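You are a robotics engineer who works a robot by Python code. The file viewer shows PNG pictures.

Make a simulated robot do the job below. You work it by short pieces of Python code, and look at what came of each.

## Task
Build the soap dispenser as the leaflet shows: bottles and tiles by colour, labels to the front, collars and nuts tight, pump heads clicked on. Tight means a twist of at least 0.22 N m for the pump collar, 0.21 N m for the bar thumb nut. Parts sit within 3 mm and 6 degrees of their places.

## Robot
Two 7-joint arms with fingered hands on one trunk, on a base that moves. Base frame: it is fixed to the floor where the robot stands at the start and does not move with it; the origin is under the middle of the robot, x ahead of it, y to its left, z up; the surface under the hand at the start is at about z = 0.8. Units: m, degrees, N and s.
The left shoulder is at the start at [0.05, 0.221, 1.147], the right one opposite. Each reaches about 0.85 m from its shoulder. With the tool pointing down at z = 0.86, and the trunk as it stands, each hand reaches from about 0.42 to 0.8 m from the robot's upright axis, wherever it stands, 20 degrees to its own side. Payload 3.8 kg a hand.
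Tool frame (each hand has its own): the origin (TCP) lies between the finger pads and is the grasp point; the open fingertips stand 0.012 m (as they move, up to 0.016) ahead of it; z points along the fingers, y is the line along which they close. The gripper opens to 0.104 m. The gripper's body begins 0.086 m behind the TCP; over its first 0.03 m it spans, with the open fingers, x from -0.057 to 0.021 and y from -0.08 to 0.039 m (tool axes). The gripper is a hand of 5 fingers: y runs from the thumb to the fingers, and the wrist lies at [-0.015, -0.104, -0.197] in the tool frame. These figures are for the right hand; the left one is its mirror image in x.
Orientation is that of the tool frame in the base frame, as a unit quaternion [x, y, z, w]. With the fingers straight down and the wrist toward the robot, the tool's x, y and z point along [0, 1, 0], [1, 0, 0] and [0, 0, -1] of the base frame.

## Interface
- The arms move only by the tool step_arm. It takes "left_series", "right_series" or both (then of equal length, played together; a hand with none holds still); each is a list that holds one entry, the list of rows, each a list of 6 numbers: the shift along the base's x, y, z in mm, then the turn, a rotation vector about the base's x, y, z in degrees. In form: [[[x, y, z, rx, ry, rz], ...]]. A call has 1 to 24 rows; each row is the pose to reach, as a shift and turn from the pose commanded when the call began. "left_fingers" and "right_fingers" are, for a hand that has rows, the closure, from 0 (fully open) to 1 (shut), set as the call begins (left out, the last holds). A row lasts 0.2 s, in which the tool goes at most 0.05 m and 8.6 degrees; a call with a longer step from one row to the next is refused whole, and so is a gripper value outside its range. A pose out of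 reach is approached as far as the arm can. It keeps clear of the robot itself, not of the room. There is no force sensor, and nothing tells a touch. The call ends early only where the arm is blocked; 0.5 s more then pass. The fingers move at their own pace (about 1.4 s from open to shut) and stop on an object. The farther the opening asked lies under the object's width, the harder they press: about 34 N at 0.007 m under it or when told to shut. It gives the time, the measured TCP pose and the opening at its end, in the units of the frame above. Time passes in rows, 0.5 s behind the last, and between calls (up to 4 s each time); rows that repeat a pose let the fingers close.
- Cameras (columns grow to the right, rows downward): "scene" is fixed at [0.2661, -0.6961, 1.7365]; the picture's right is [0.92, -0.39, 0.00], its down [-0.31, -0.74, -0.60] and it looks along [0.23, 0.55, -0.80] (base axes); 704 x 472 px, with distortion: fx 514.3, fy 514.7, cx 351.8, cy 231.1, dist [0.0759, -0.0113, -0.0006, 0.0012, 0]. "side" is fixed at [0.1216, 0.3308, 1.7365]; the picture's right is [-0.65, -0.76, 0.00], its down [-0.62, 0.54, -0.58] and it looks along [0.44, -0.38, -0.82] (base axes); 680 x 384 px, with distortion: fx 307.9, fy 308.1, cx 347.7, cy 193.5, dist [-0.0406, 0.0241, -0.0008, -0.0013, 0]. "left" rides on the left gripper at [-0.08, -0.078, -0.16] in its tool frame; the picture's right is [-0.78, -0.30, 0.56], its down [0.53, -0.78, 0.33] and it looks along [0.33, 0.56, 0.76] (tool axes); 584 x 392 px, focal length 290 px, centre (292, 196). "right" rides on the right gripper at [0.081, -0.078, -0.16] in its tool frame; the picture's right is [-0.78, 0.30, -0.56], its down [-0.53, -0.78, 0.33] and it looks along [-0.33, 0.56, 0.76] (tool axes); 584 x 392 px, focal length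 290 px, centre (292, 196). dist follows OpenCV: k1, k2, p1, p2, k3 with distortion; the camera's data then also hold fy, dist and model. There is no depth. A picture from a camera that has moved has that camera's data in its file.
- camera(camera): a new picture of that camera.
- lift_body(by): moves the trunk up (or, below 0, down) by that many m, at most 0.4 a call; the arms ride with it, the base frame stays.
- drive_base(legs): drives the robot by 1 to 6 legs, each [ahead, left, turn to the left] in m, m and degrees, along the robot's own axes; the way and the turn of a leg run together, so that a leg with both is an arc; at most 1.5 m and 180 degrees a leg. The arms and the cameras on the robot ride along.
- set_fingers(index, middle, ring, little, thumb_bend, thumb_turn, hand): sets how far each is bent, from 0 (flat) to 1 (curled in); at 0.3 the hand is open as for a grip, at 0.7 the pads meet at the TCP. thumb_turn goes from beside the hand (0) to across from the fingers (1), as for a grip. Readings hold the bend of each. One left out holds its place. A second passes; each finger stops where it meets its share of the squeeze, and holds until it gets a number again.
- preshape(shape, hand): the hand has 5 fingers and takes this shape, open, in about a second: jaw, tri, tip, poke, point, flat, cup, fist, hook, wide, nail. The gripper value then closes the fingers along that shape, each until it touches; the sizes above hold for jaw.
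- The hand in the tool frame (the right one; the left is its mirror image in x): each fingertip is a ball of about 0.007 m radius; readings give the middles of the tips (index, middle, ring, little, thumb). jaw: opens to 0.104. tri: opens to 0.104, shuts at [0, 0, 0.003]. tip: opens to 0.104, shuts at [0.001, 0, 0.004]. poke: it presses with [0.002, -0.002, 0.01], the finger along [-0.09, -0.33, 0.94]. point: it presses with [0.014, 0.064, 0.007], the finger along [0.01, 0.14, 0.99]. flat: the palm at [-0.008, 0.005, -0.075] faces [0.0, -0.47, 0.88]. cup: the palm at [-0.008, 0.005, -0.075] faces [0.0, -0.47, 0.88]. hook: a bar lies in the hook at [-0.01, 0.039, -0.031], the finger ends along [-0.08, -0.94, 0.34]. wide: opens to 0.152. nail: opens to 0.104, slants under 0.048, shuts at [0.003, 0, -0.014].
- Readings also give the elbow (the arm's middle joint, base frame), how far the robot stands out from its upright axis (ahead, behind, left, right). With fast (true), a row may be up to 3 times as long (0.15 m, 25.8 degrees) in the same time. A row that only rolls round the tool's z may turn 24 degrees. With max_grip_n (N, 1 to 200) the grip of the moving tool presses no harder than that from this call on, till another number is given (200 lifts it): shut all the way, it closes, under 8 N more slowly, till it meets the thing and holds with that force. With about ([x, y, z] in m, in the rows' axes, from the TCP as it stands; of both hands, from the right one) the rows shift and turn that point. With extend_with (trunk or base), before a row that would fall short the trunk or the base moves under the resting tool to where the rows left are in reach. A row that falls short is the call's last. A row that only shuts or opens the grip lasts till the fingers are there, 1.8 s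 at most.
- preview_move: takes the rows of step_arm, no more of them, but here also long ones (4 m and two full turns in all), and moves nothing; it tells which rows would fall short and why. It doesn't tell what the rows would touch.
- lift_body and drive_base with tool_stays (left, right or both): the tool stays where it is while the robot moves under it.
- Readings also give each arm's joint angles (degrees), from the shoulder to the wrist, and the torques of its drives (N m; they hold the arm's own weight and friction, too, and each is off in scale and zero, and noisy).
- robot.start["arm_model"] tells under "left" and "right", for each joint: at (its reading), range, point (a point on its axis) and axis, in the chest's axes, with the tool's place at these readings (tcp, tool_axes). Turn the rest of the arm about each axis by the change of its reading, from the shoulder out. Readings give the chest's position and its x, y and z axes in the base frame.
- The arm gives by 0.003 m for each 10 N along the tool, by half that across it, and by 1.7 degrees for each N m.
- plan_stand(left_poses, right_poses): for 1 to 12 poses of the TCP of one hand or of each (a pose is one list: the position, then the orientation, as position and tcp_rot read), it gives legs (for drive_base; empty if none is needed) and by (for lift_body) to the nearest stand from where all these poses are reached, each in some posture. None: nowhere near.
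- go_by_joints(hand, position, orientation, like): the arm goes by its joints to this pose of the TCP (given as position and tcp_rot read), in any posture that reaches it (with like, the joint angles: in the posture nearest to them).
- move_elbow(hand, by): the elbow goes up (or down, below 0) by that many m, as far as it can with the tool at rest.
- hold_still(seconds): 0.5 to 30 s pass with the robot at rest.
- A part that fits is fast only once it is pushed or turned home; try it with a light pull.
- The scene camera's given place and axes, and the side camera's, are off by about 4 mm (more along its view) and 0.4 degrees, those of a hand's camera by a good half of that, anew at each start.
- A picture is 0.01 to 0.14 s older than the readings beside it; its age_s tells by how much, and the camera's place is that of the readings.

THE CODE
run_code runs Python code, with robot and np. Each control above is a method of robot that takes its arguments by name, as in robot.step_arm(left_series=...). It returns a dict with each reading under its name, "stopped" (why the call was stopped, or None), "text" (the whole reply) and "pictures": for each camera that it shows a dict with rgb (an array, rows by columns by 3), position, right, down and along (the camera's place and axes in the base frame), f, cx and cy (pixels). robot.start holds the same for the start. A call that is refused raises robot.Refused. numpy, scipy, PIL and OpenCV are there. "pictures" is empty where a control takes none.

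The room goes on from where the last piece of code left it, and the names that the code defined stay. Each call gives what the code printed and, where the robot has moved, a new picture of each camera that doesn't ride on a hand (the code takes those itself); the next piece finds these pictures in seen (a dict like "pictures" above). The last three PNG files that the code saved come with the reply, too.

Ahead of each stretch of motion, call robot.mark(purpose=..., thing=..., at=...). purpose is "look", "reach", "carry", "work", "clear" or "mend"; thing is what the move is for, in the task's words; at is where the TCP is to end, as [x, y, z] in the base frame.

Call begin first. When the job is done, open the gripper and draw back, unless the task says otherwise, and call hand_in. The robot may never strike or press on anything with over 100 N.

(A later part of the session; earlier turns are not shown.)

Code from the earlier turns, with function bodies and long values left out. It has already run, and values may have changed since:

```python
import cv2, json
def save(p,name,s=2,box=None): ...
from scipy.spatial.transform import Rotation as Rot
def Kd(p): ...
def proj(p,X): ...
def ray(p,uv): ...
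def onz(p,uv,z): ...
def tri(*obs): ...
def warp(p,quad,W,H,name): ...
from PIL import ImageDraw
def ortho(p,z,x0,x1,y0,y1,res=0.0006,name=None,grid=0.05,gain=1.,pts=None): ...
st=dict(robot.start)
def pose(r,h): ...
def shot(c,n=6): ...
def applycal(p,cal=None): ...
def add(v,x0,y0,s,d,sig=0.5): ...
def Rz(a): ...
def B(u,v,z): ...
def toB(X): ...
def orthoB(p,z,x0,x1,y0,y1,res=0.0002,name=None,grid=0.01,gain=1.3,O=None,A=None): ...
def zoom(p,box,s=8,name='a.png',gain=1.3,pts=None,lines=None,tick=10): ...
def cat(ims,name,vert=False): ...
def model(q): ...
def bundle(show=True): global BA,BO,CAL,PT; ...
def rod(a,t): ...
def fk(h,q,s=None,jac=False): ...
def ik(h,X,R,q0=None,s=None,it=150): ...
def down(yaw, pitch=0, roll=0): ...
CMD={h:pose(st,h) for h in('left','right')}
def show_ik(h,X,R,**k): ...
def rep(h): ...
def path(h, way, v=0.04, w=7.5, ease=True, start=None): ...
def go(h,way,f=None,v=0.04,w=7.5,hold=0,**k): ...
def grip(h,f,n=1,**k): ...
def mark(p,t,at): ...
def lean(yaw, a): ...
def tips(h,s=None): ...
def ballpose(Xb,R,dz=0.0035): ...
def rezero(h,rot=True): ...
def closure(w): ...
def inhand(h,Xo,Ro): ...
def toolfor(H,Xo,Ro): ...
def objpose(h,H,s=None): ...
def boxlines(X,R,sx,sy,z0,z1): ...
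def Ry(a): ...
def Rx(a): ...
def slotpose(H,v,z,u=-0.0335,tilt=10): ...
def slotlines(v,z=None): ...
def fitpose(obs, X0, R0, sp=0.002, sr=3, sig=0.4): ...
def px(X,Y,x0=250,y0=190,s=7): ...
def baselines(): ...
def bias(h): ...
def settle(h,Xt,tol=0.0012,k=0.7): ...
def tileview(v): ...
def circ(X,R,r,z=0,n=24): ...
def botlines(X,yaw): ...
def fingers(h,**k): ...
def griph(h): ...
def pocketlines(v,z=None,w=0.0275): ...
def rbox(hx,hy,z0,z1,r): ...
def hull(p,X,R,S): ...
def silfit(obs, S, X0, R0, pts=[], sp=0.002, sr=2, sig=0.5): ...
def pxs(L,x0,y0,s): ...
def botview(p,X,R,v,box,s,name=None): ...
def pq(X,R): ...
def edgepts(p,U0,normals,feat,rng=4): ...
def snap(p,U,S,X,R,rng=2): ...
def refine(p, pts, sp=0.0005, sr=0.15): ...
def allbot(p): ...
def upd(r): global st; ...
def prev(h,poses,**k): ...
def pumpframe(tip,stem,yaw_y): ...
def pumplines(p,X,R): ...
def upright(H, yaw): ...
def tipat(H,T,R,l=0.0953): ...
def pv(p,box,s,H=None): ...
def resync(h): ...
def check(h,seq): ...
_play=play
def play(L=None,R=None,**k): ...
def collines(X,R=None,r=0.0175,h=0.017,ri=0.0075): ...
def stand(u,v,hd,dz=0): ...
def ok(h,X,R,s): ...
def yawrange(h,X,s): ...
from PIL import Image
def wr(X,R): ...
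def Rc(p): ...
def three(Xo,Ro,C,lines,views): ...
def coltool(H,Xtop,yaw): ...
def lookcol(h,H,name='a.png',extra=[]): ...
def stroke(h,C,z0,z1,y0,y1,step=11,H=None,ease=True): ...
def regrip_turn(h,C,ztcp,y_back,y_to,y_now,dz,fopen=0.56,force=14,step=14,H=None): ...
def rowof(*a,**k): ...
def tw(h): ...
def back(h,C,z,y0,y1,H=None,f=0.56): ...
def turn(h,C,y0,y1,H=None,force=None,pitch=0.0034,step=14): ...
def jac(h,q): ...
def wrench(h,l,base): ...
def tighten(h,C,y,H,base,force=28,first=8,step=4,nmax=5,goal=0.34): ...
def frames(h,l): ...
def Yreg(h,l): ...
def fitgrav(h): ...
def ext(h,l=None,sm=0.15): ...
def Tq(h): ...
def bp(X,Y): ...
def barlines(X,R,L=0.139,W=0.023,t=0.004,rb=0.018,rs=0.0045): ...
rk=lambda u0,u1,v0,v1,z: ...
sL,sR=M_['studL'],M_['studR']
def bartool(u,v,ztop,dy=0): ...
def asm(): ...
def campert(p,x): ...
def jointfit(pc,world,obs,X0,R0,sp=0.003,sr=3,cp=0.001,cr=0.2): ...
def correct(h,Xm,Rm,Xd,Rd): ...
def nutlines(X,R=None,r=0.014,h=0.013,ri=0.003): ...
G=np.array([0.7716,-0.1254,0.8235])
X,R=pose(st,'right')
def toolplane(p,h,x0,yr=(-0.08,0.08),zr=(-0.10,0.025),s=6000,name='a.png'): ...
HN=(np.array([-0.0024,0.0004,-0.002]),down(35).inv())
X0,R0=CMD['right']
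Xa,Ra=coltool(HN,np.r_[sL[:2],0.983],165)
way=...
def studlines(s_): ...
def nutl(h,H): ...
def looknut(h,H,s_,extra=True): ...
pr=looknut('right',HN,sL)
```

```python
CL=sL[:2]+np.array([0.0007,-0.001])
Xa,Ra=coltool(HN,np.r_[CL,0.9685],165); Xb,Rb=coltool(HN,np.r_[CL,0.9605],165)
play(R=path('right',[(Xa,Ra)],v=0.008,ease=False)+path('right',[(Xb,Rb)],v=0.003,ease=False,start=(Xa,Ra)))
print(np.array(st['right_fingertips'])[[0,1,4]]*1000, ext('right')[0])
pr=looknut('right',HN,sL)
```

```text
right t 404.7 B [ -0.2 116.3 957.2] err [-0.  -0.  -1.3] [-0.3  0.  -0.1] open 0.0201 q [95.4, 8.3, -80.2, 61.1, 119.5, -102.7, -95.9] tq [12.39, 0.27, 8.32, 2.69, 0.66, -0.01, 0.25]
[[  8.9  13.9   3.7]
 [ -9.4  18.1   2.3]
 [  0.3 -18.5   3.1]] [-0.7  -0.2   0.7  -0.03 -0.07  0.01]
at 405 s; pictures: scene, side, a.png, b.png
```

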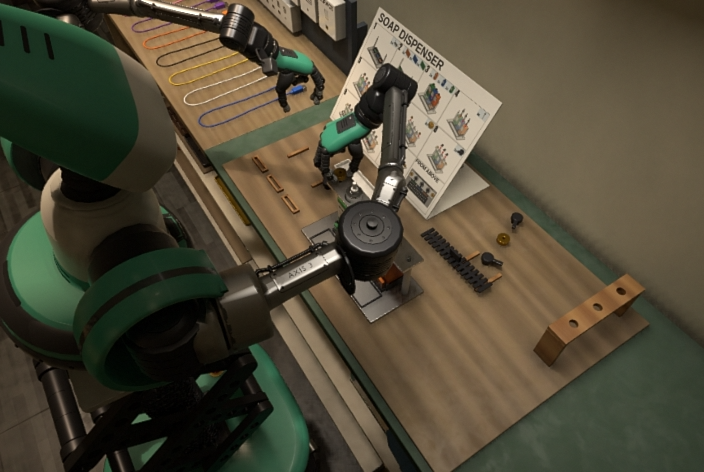

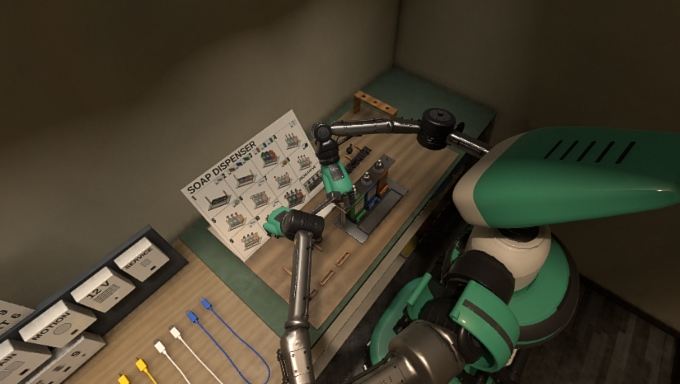

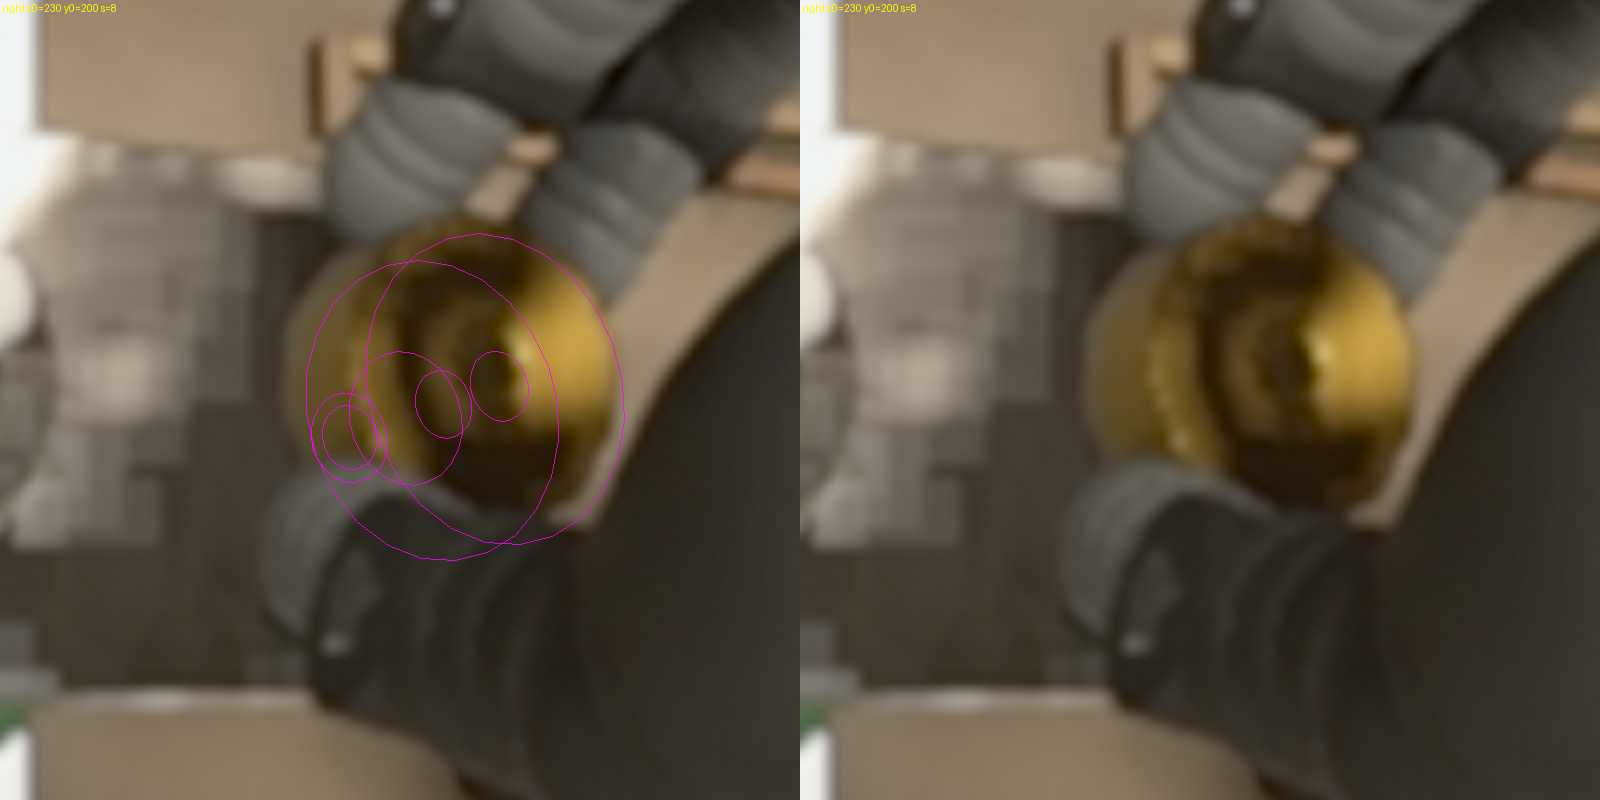

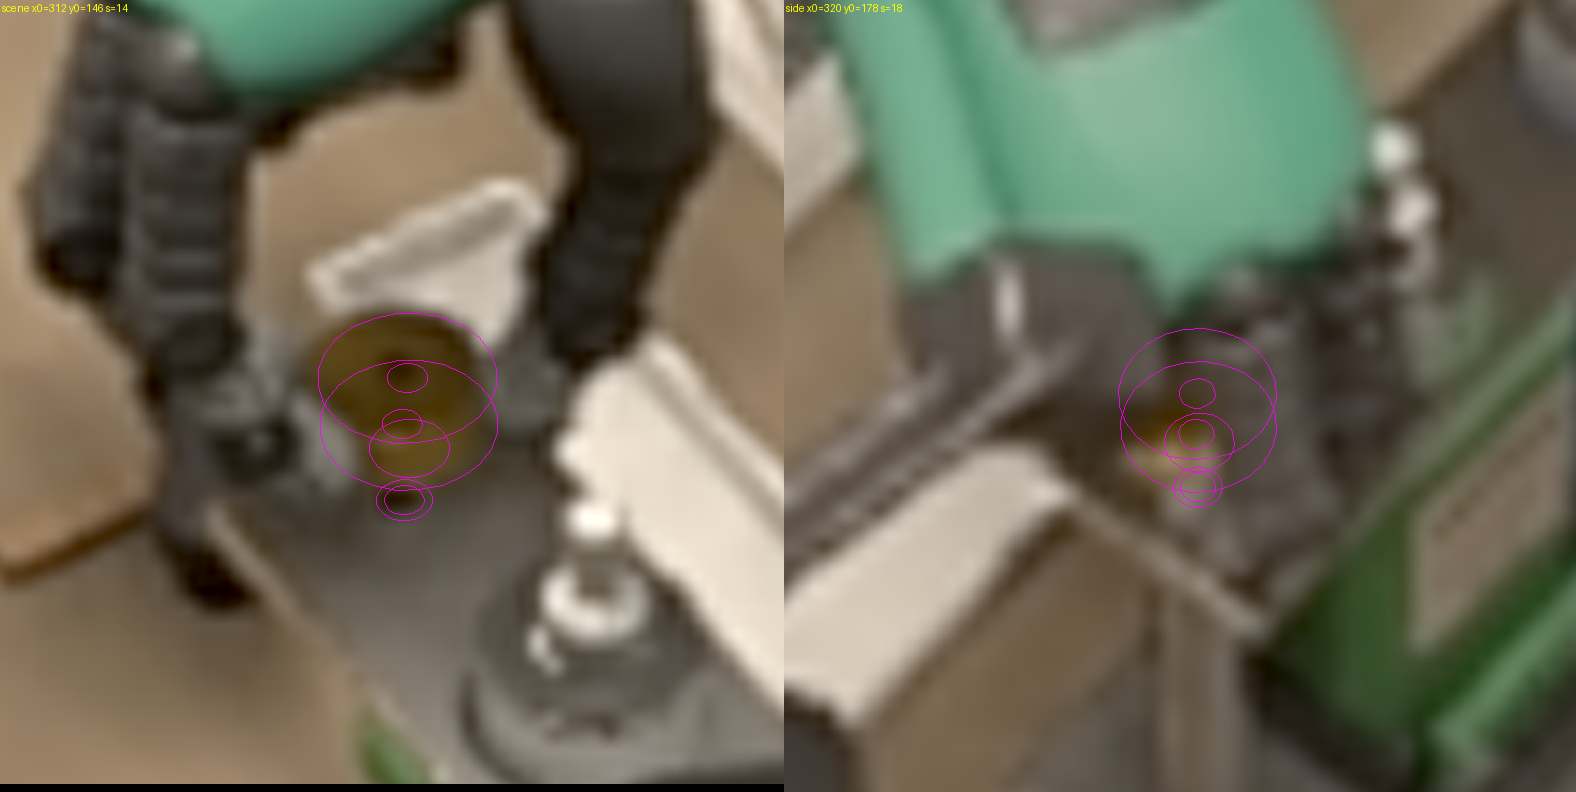

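```python
X0,R0=CMD['right']
play(R=[(X0-[0,0,0.0015],R0),(X0-[0,0,0.003],R0)])
print(np.array(st['right_fingertips'])[[0,1,4]]*1000, ext('right')[0], CMD['right'][0])
pr=looknut('right',HN,sL)
```

```text
right t 405.4 B [  1.1 118.  954.1] err [ 1.   1.9 -1.4] [-0.3  0.  -0.1] open 0.0201 q [95.1, 8.2, -80.3, 60.9, 119.2, -102.6, -96.1] tq [12.48, 0.25, 8.4, 2.15, 0.62, 0.09, 0.2]
[[  8.9  13.9   3.7]
 [ -9.4  18.1   2.3]
 [  0.3 -18.5   3.1]] [ 0.3   0.1   0.75 -0.    0.02  0.02] [ 0.5301 -0.0006  0.9555]
at 405 s; pictures: scene, side, a.png, b.png
```

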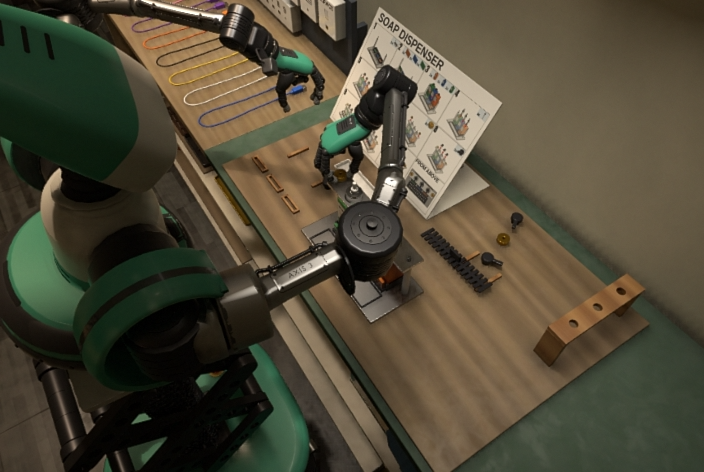

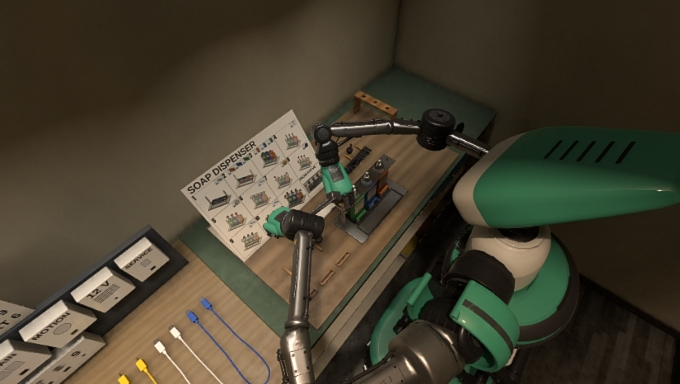

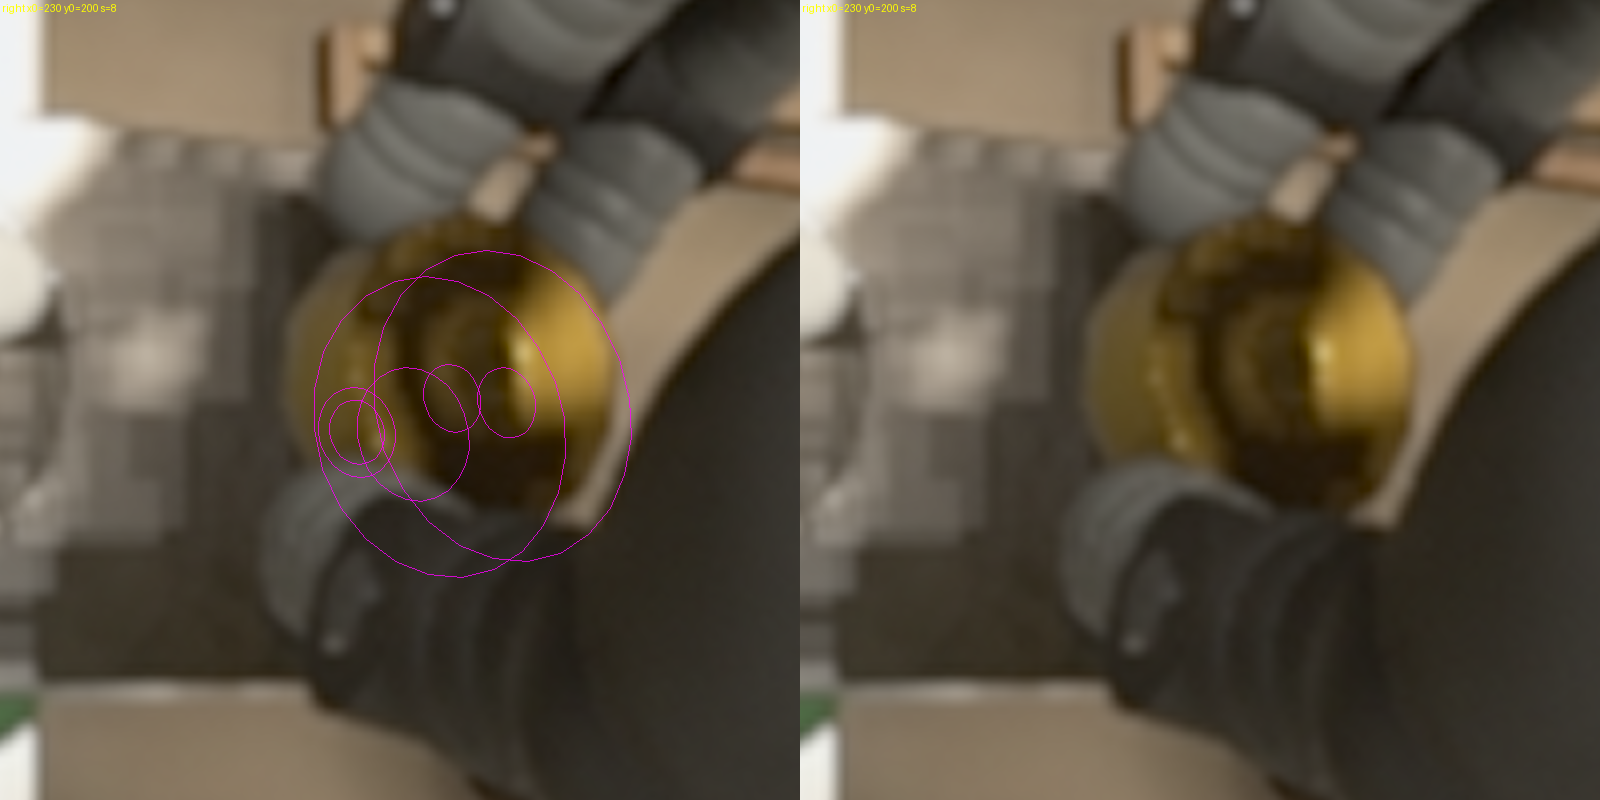

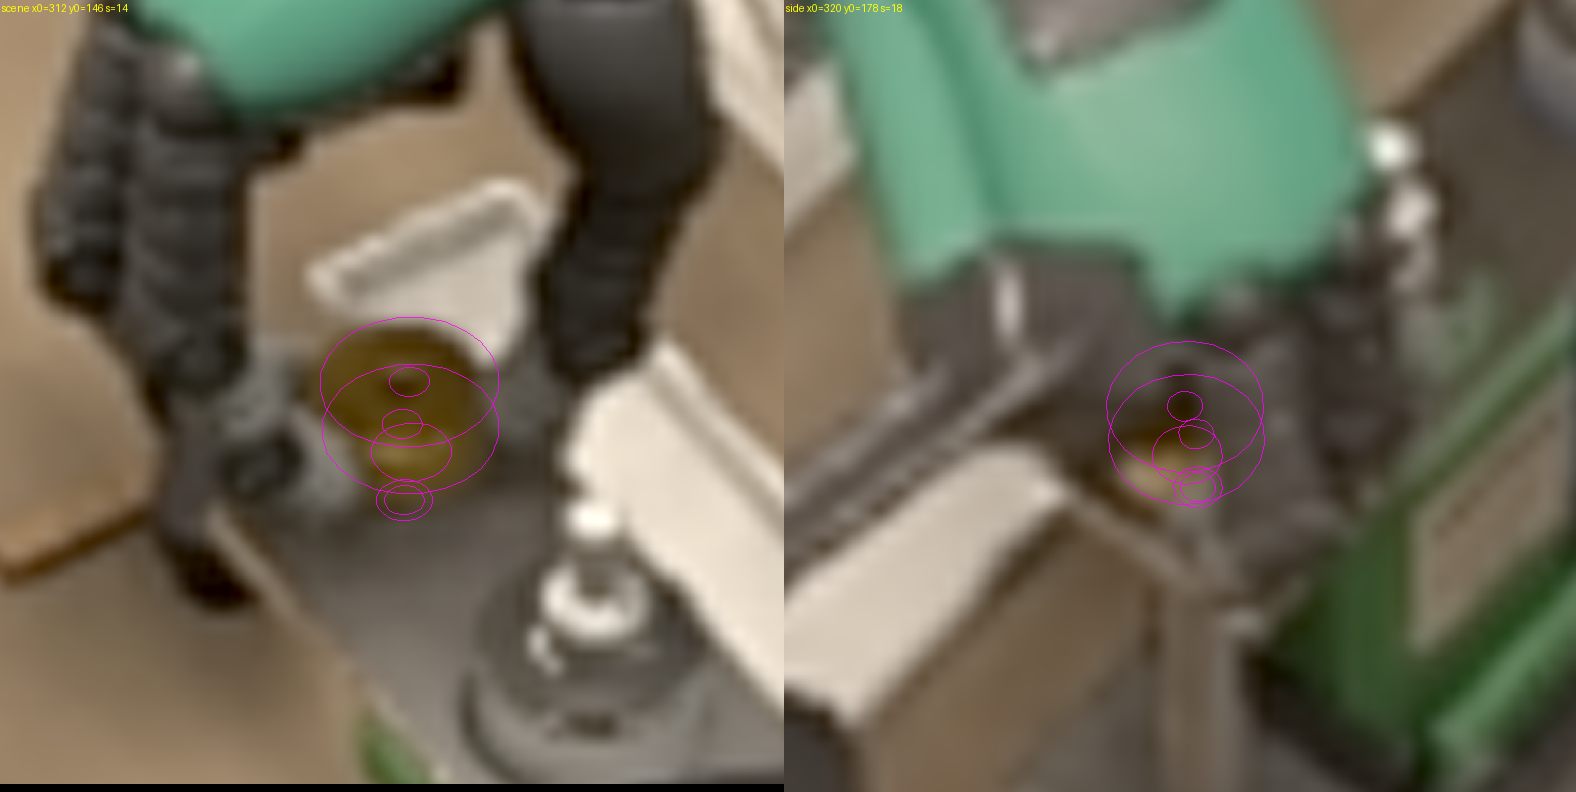

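```python
for i in range(3):
    X0,R0=CMD['right']
    play(R=[(X0-[0,0,0.0014],R0),(X0-[0,0,0.0028],R0)])
    w=ext('right')[0]; print(np.array(st['right_fingertips'])[[0,1,4]].ravel()*1000, w, CMD['right'][0])
    if w[2]<-1.5: break
pr=looknut('right',HN,sL)
```

```text
right t 406.0 B [  0.5 116.3 951.3] err [ 0.7  0.2 -1.4] [-0.3  0.  -0.1] open 0.02 q [94.8, 8.2, -80.4, 60.9, 119.0, -102.4, -96.3] tq [12.78, 0.23, 8.41, 2.15, 0.65, -0.08, 0.23]
[  8.9  13.9   3.7  -9.4  18.1   2.3   0.3 -18.5   3.1] [ 0.22 -0.44  1.55 -0.04  0.01  0.04] [ 0.5301 -0.0006  0.9527]
right t 406.7 B [  0.1 116.1 950.8] err [ 0.3 -0.1  0.9] [-0.1  0.1 -0.3] open 0.02 q [94.7, 8.5, -80.3, 61.2, 118.9, -102.2, -96.2] tq [10.98, 0.71, 7.17, 2.97, 0.59, -0.37, 0.36]
[  8.9  13.9   3.7  -8.4  17.2   3.5   0.3 -18.5   3.1] [-2.61 -2.06 -2.47  0.03 -0.03 -0.08] [ 0.5301 -0.0006  0.9499]
at 407 s; pictures: scene, side, a.png, b.png
```

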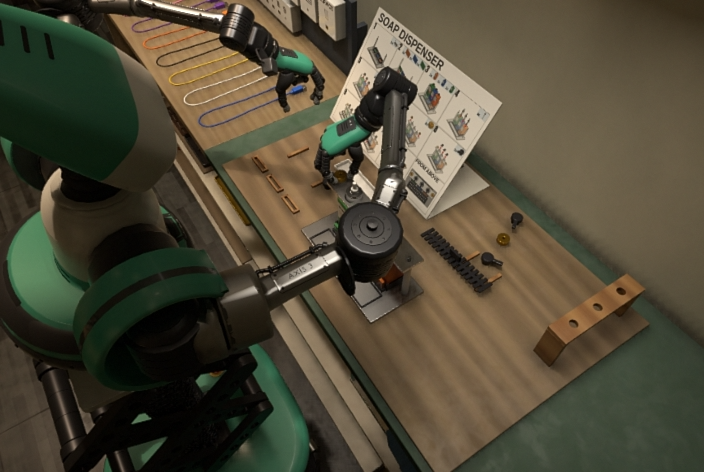

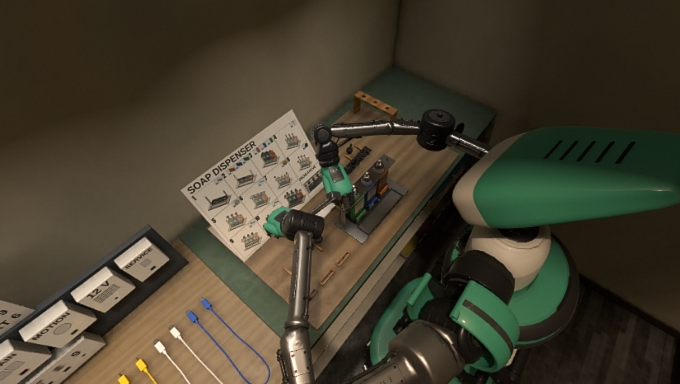

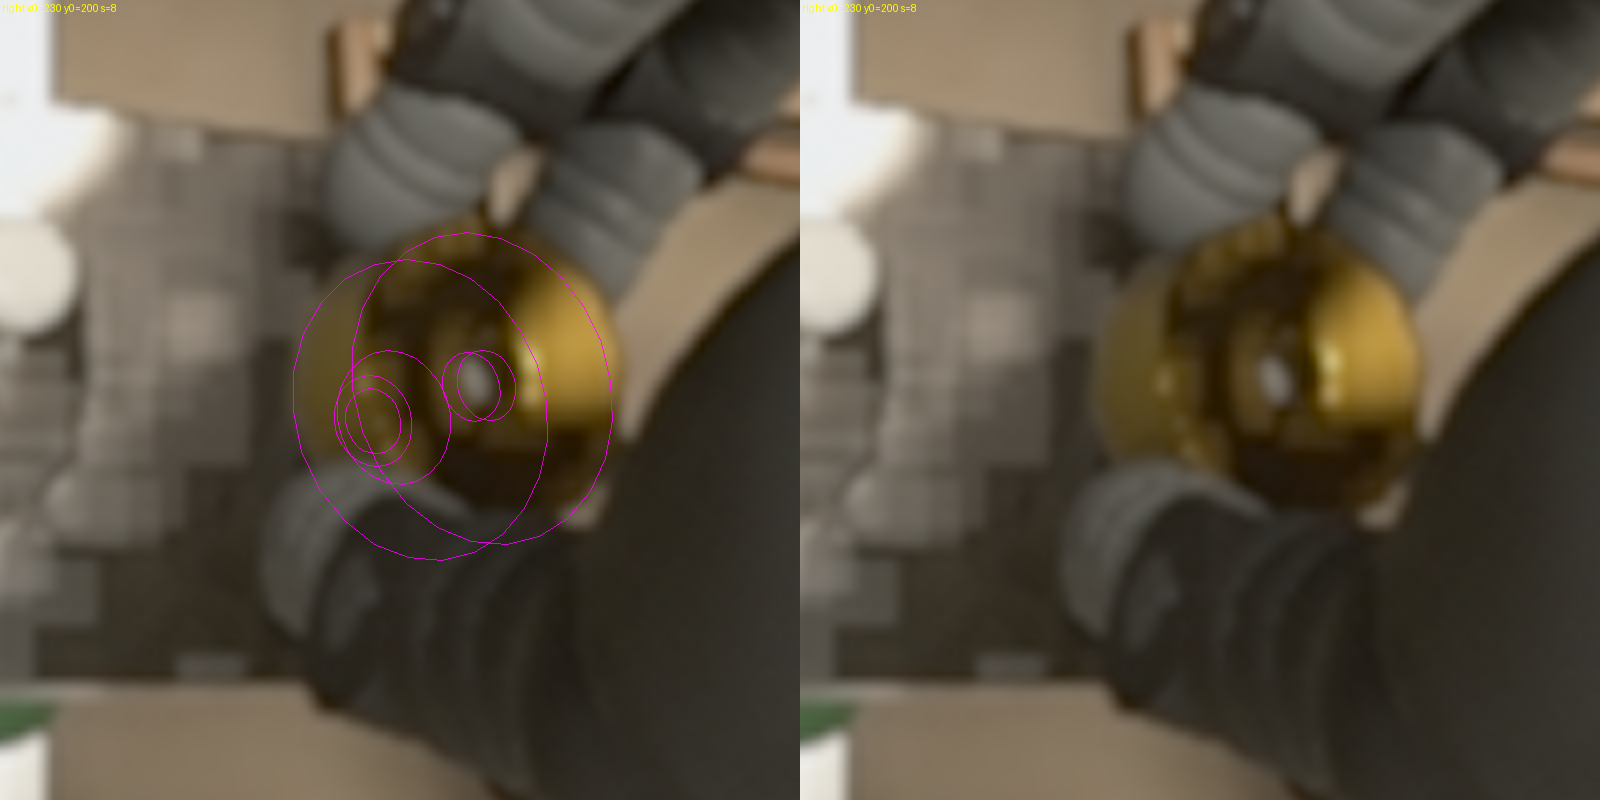

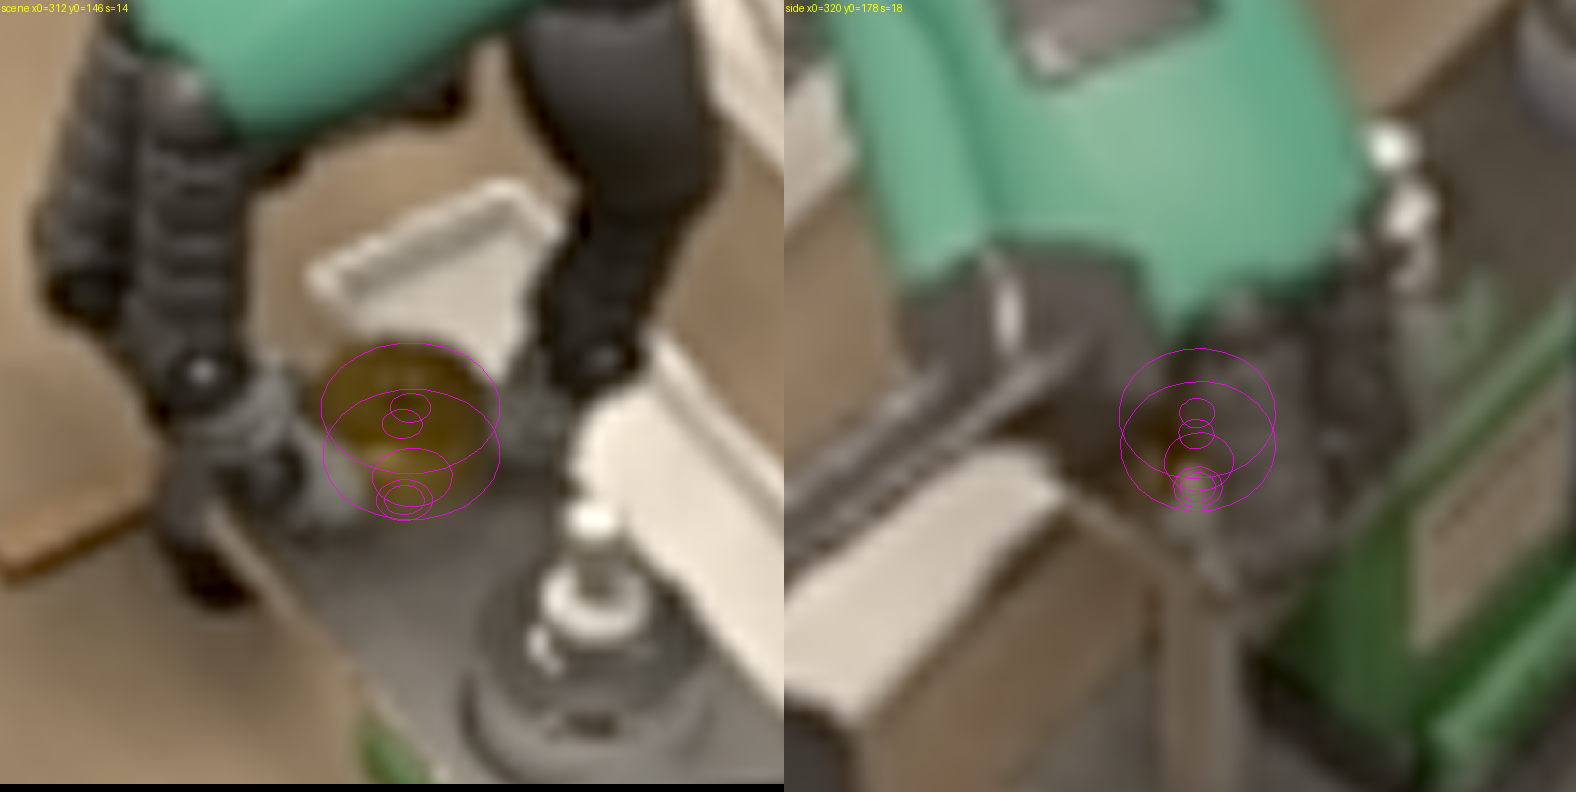

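```python
CL=CL+np.array([0.0004,0.0003])
mark('work','bar thumb nut',np.r_[sL[:2],0.945])
X0,R0=CMD['right']
rows=stroke('right',CL,X0[2]-0.0006,X0[2]-0.0014,165,35,step=14,H=HN)
play(R=rows); Tq('right'); print(CMD['right'][0])
pr=looknut('right',HN,sL)
```

```text
right t 409.2 B [ -0.  121.  950.5] err [0.3 0.2 2. ] [ 0.3  0.1 -0. ] open 0.0202 q [105.8, 29.8, -94.7, 114.8, 61.1, -69.3, 67.7] tq [9.5, 1.35, 8.59, -0.55, -0.15, -0.26, 0.04]
   T -0.02 (lag -0.02, tq -0.03) F [-0.44 -4.35  0.99] thumb [  0.5 -16.4] idx [ 8.9 13.9] mid [-8.8 18.4]
[0.5291 0.0039 0.9485]
at 409 s; pictures: scene, side, a.png, b.png
```

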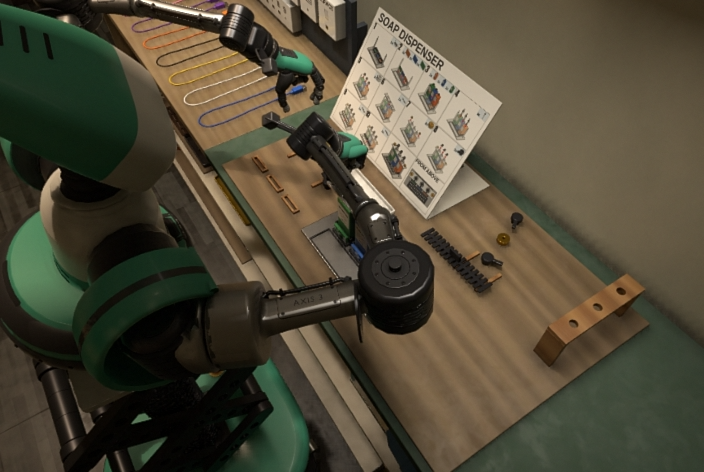

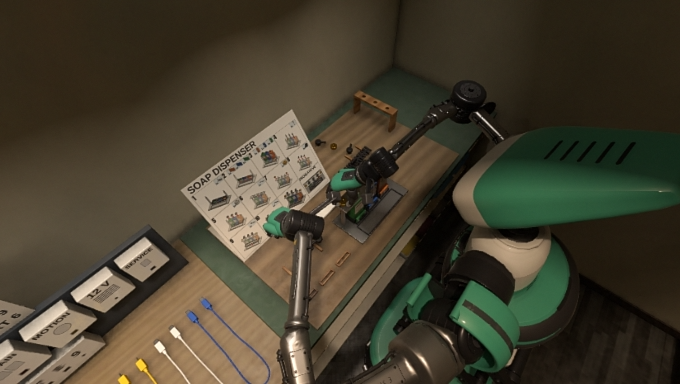

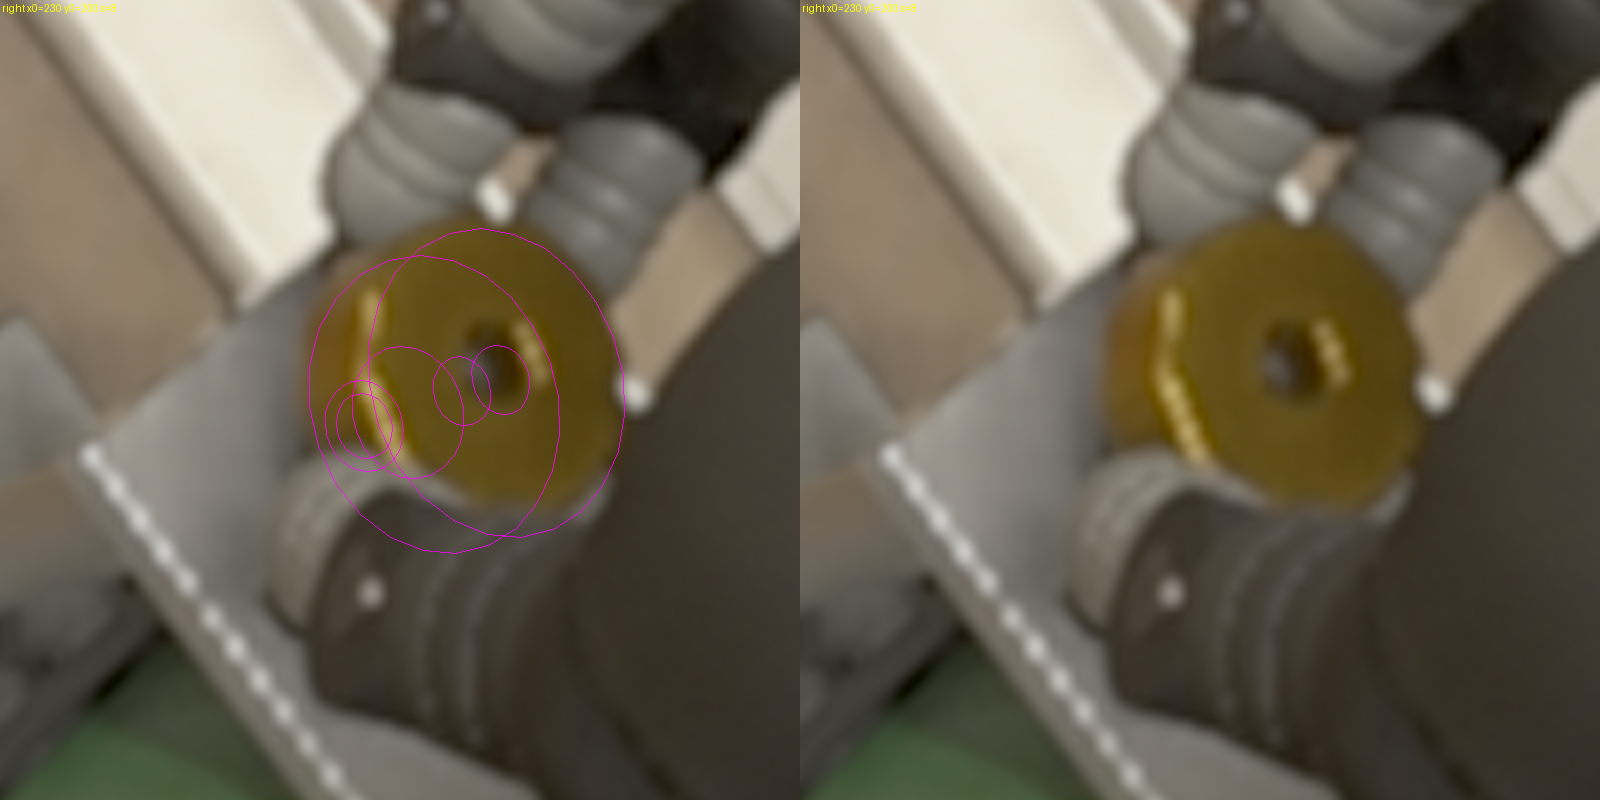

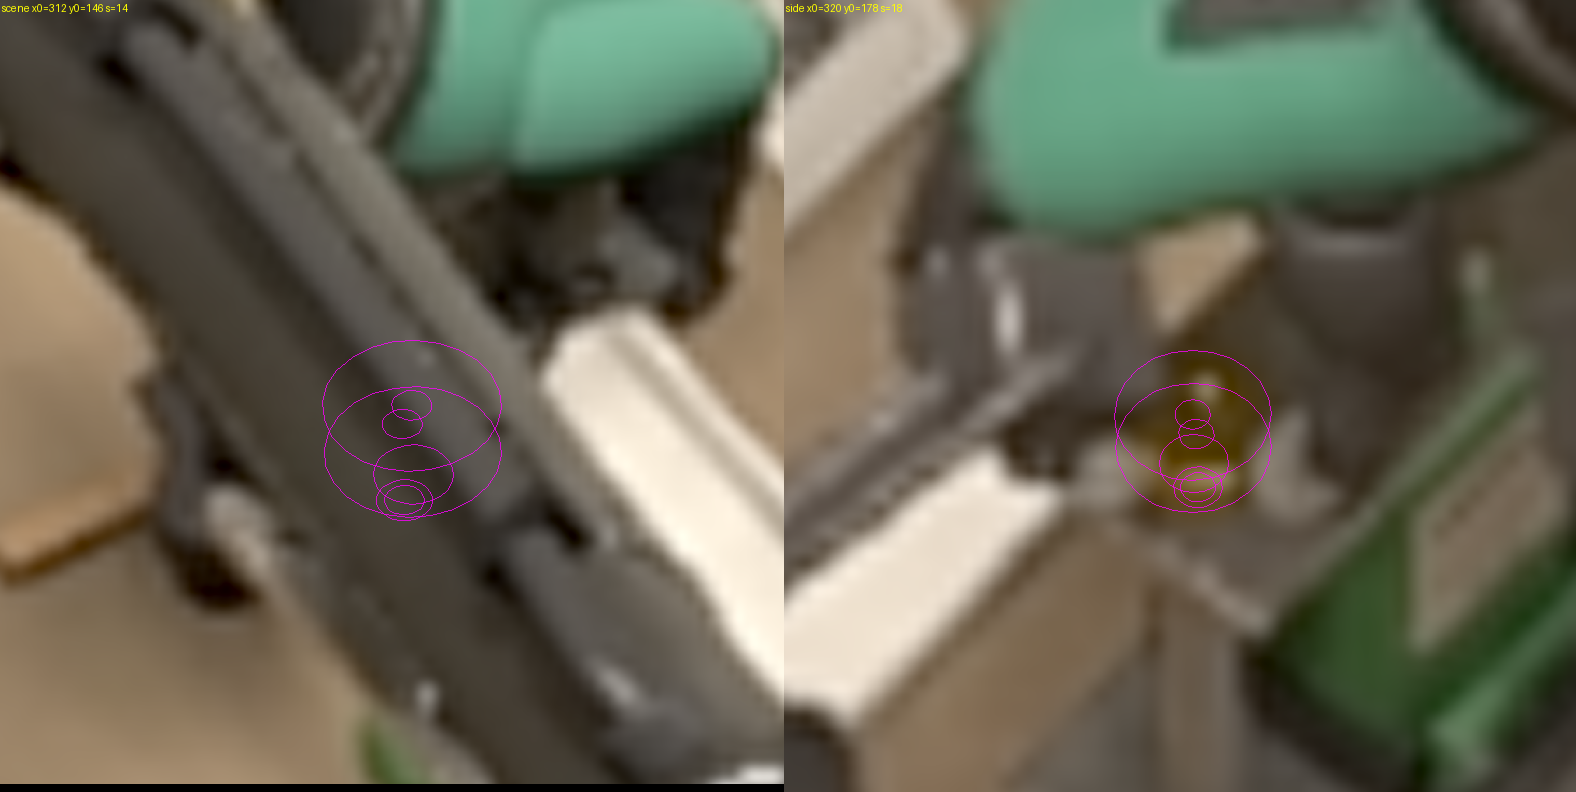

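```python
X0,R0=CMD['right']
mark('clear','bar thumb nut',X0+[0,0,0.05])
play(R=[(X0,R0),(X0+[0,0,0.002],R0)],rf=0.58)
N2=np.array([0.8294,-0.1973,0.8252])
wr=[(X0+[0,0,0.03],R0),(X0+[0.01,-0.002,0.056],down(34)),(B(0.09,0.02,1.005),down(30)),(B(0.21,-0.10,0.94),down(22)),(np.r_[N2[:2],0.862],down(18))]
sr=path('right',wr,v=0.036)
wl=[(B(0.015,0.25,1.0),down(25)),(B(0.003,0.14,0.998),down(72)),(np.r_[sL[:2],0.982],down(85))]
sl=[CMD['left']]*5+path('left',wl,v=0.03,w=8)
n=max(len(sr),len(sl)); print(len(sr),len(sl))
def keypts(h,X,R):
    m=1 if h=='right' else -1
    return X+R.apply([[0.081*m,-0.078,-0.16],[-0.015*m,-0.104,-0.197],[0,0,-0.08],[0,0,0]])
for i in range(n):
    a=keypts('right',*sr[min(i,len(sr)-1)]); b=keypts('left',*sl[min(i,len(sl)-1)])
    print(i,np.round(np.linalg.norm(a[:,None]-b[None],axis=2).min(),3),end='; ')
prev('right',wr); prev('left',wl)
```

```text
right t 411.1 B [ -0.9 120.6 950.9] err [-0.5 -0.4  0.4] [0.1 0.1 0.1] open 0.0441 q [105.9, 29.8, -94.6, 114.8, 61.3, -69.6, 67.5] tq [9.58, 1.43, 9.75, 0.18, -0.42, 0.55, 0.25]
15 17
0 0.09; 1 0.083; 2 0.099; 3 0.123; 4 0.151; 5 0.161; 6 0.155; 7 0.153; 8 0.159; 9 0.167; 10 0.177; 11 0.186; 12 0.199; 13 0.207; 14 0.201; 15 0.19; 16 0.185; every row is in reach
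left hand would fall short: row 2, 3 (row 2: the arm would meet the other arm; short by 0.046 m and 20.0 degrees; the last pose is in reach with the trunk moved by -0.15 m; with extend_with the robot looks for a place from which the rows are in reach)
at 411 s; pictures: scene, side
```

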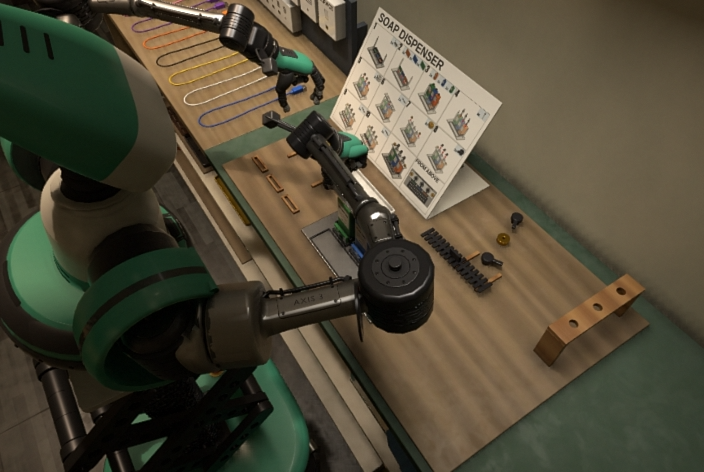

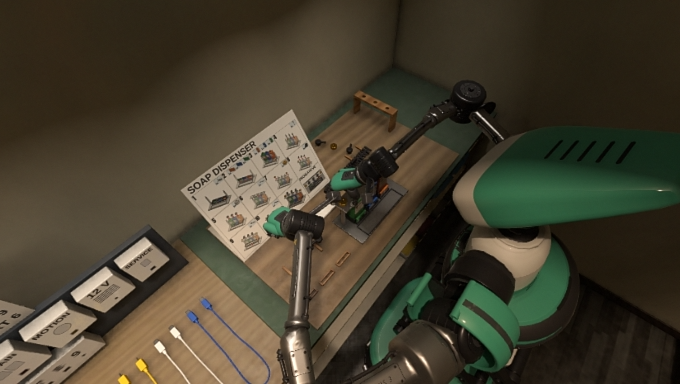

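```python
def both_prev(sl,sr):
    n=max(len(sl),len(sr)); a=sl+[sl[-1]]*(n-len(sl)); b=sr+[sr[-1]]*(n-len(sr))
    r=robot.preview_move(left_series=[[rowof(*CMD['left'],X,R) for X,R in a]],right_series=[[rowof(*CMD['right'],X,R) for X,R in b]]); t=r['text'].split('\n')[0]; print(t); return 'every row is in reach' in t and 'short' not in t
ok=both_prev(sl,sr)
if ok:
    mark('reach','bar thumb nuts',np.r_[N2[:2],0.8235])
    _play(L=sl,R=sr,lf=0.62,rf=0.56)
    pr=shot('right',4); pl=shot('left',4); ps=shot('scene',6)
    uv=proj(pr,N2); a=zoom(pr,(int(uv[0])-50,int(uv[1])-50,int(uv[0])+50,int(uv[1])+50),8,None,gain=1.5,lines=nutlines(N2,r=0.0132,h=0.01))
    NL=np.r_[sL[:2],0.9535]; uv=proj(pl,NL); b=zoom(pl,(int(uv[0])-50,int(uv[1])-50,int(uv[0])+50,int(uv[1])+50),8,None,gain=1.5,lines=nutlines(NL,r=0.0132,h=0.01)+studlines(sL))
    cat([a,b],'a.png')
    cat([zoom(pr,(0,0,584,392),1.5,None),zoom(pl,(0,0,584,392),1.5,None)],'b.png')
```

```text
every row is in reach
left t 414.9 B [  0.6 119.7 981.1] err [ 0.6  0.1 -0.9] [ 0.2  0.2 -0.2] open 0.0401 q [127.1, 8.8, -112.9, 93.3, 99.5, -104.7, 149.1] tq [16.16, 2.02, 6.34, -2.89, -0.43, -0.49, -0.01]
right t 414.9 B [ 259.9 -133.   863.5] err [ 1.1 -2.2  1.5] [ 0.1  0.1 -0.3] open 0.0451 q [91.9, 31.0, -91.0, 54.5, 74.8, -47.8, 22.1] tq [14.07, 1.84, 7.93, 1.57, -0.08, 1.01, 0.28]
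at 415 s; pictures: scene, side, a.png, b.png
```

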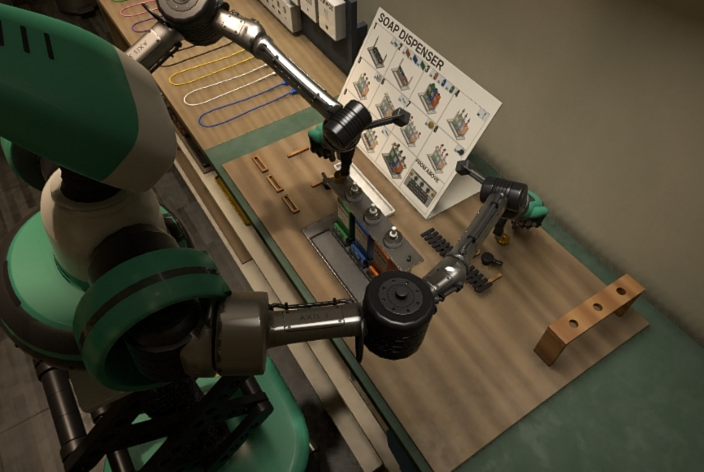

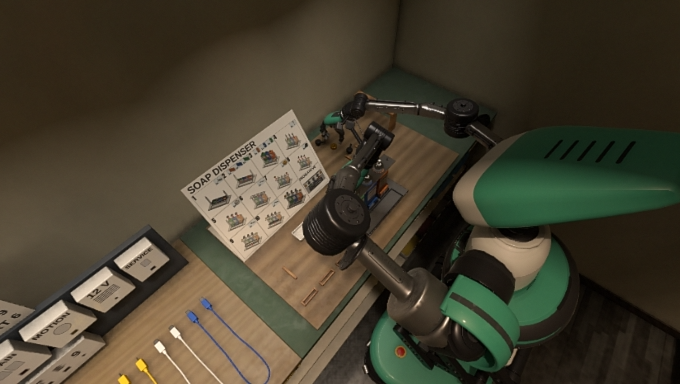

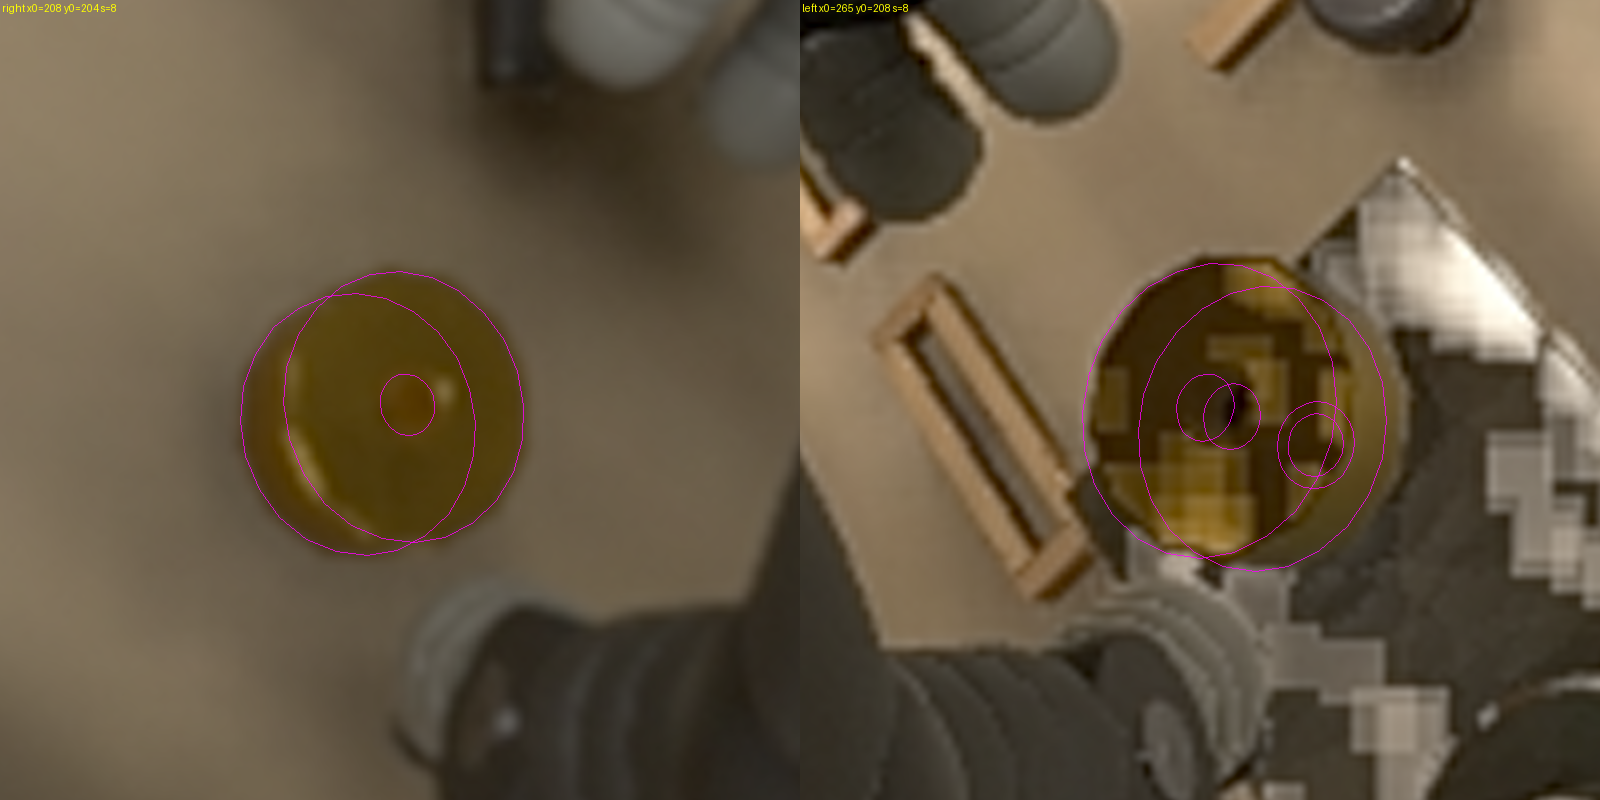

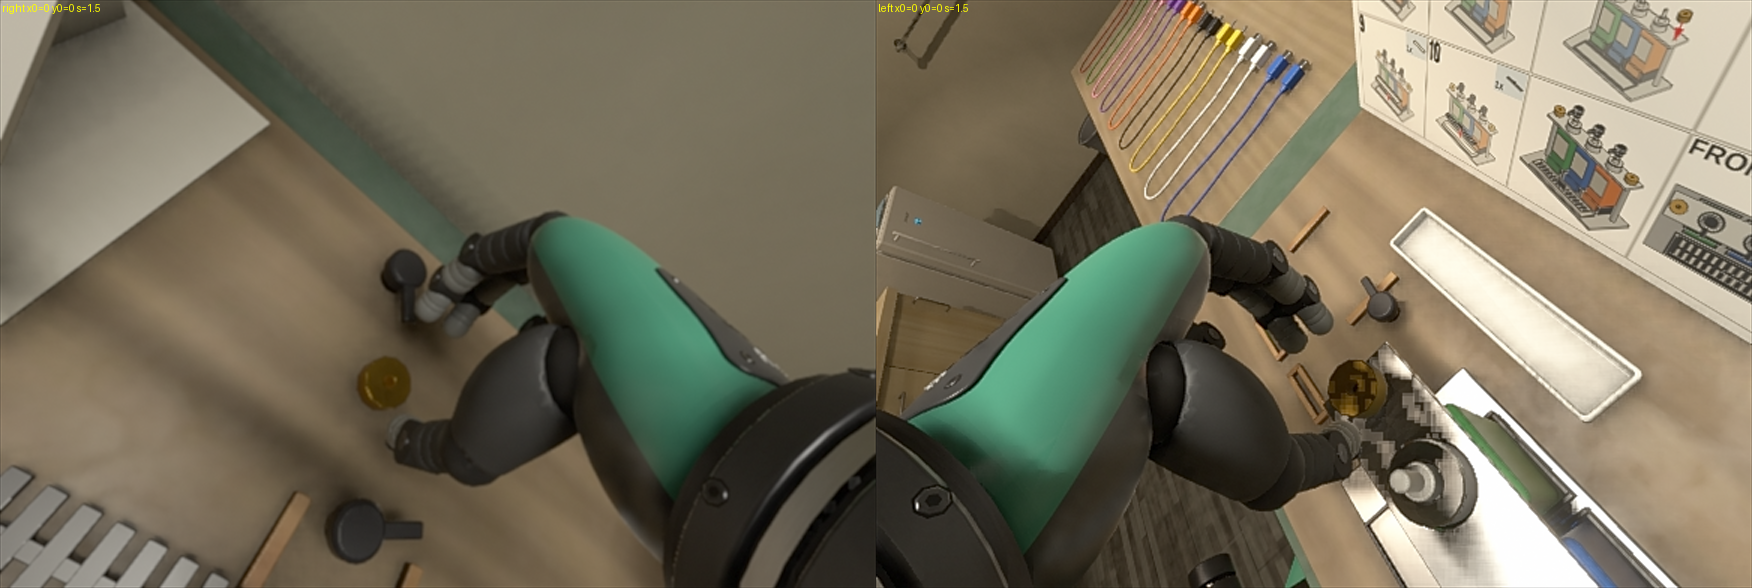

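```python
prH=pr; plH=pl
a=zoom(pr,(240,150,310,230),10,None,gain=2.0); b=zoom(pr,(205,315,295,392),10,None,gain=2.0); cat([a,b],'a.png')
c=zoom(pl,(305,170,365,230),12,None,gain=2.0)
cat([c],'b.png')
psH=ps
```

```text
at 415 s; pictures: a.png, b.png
```

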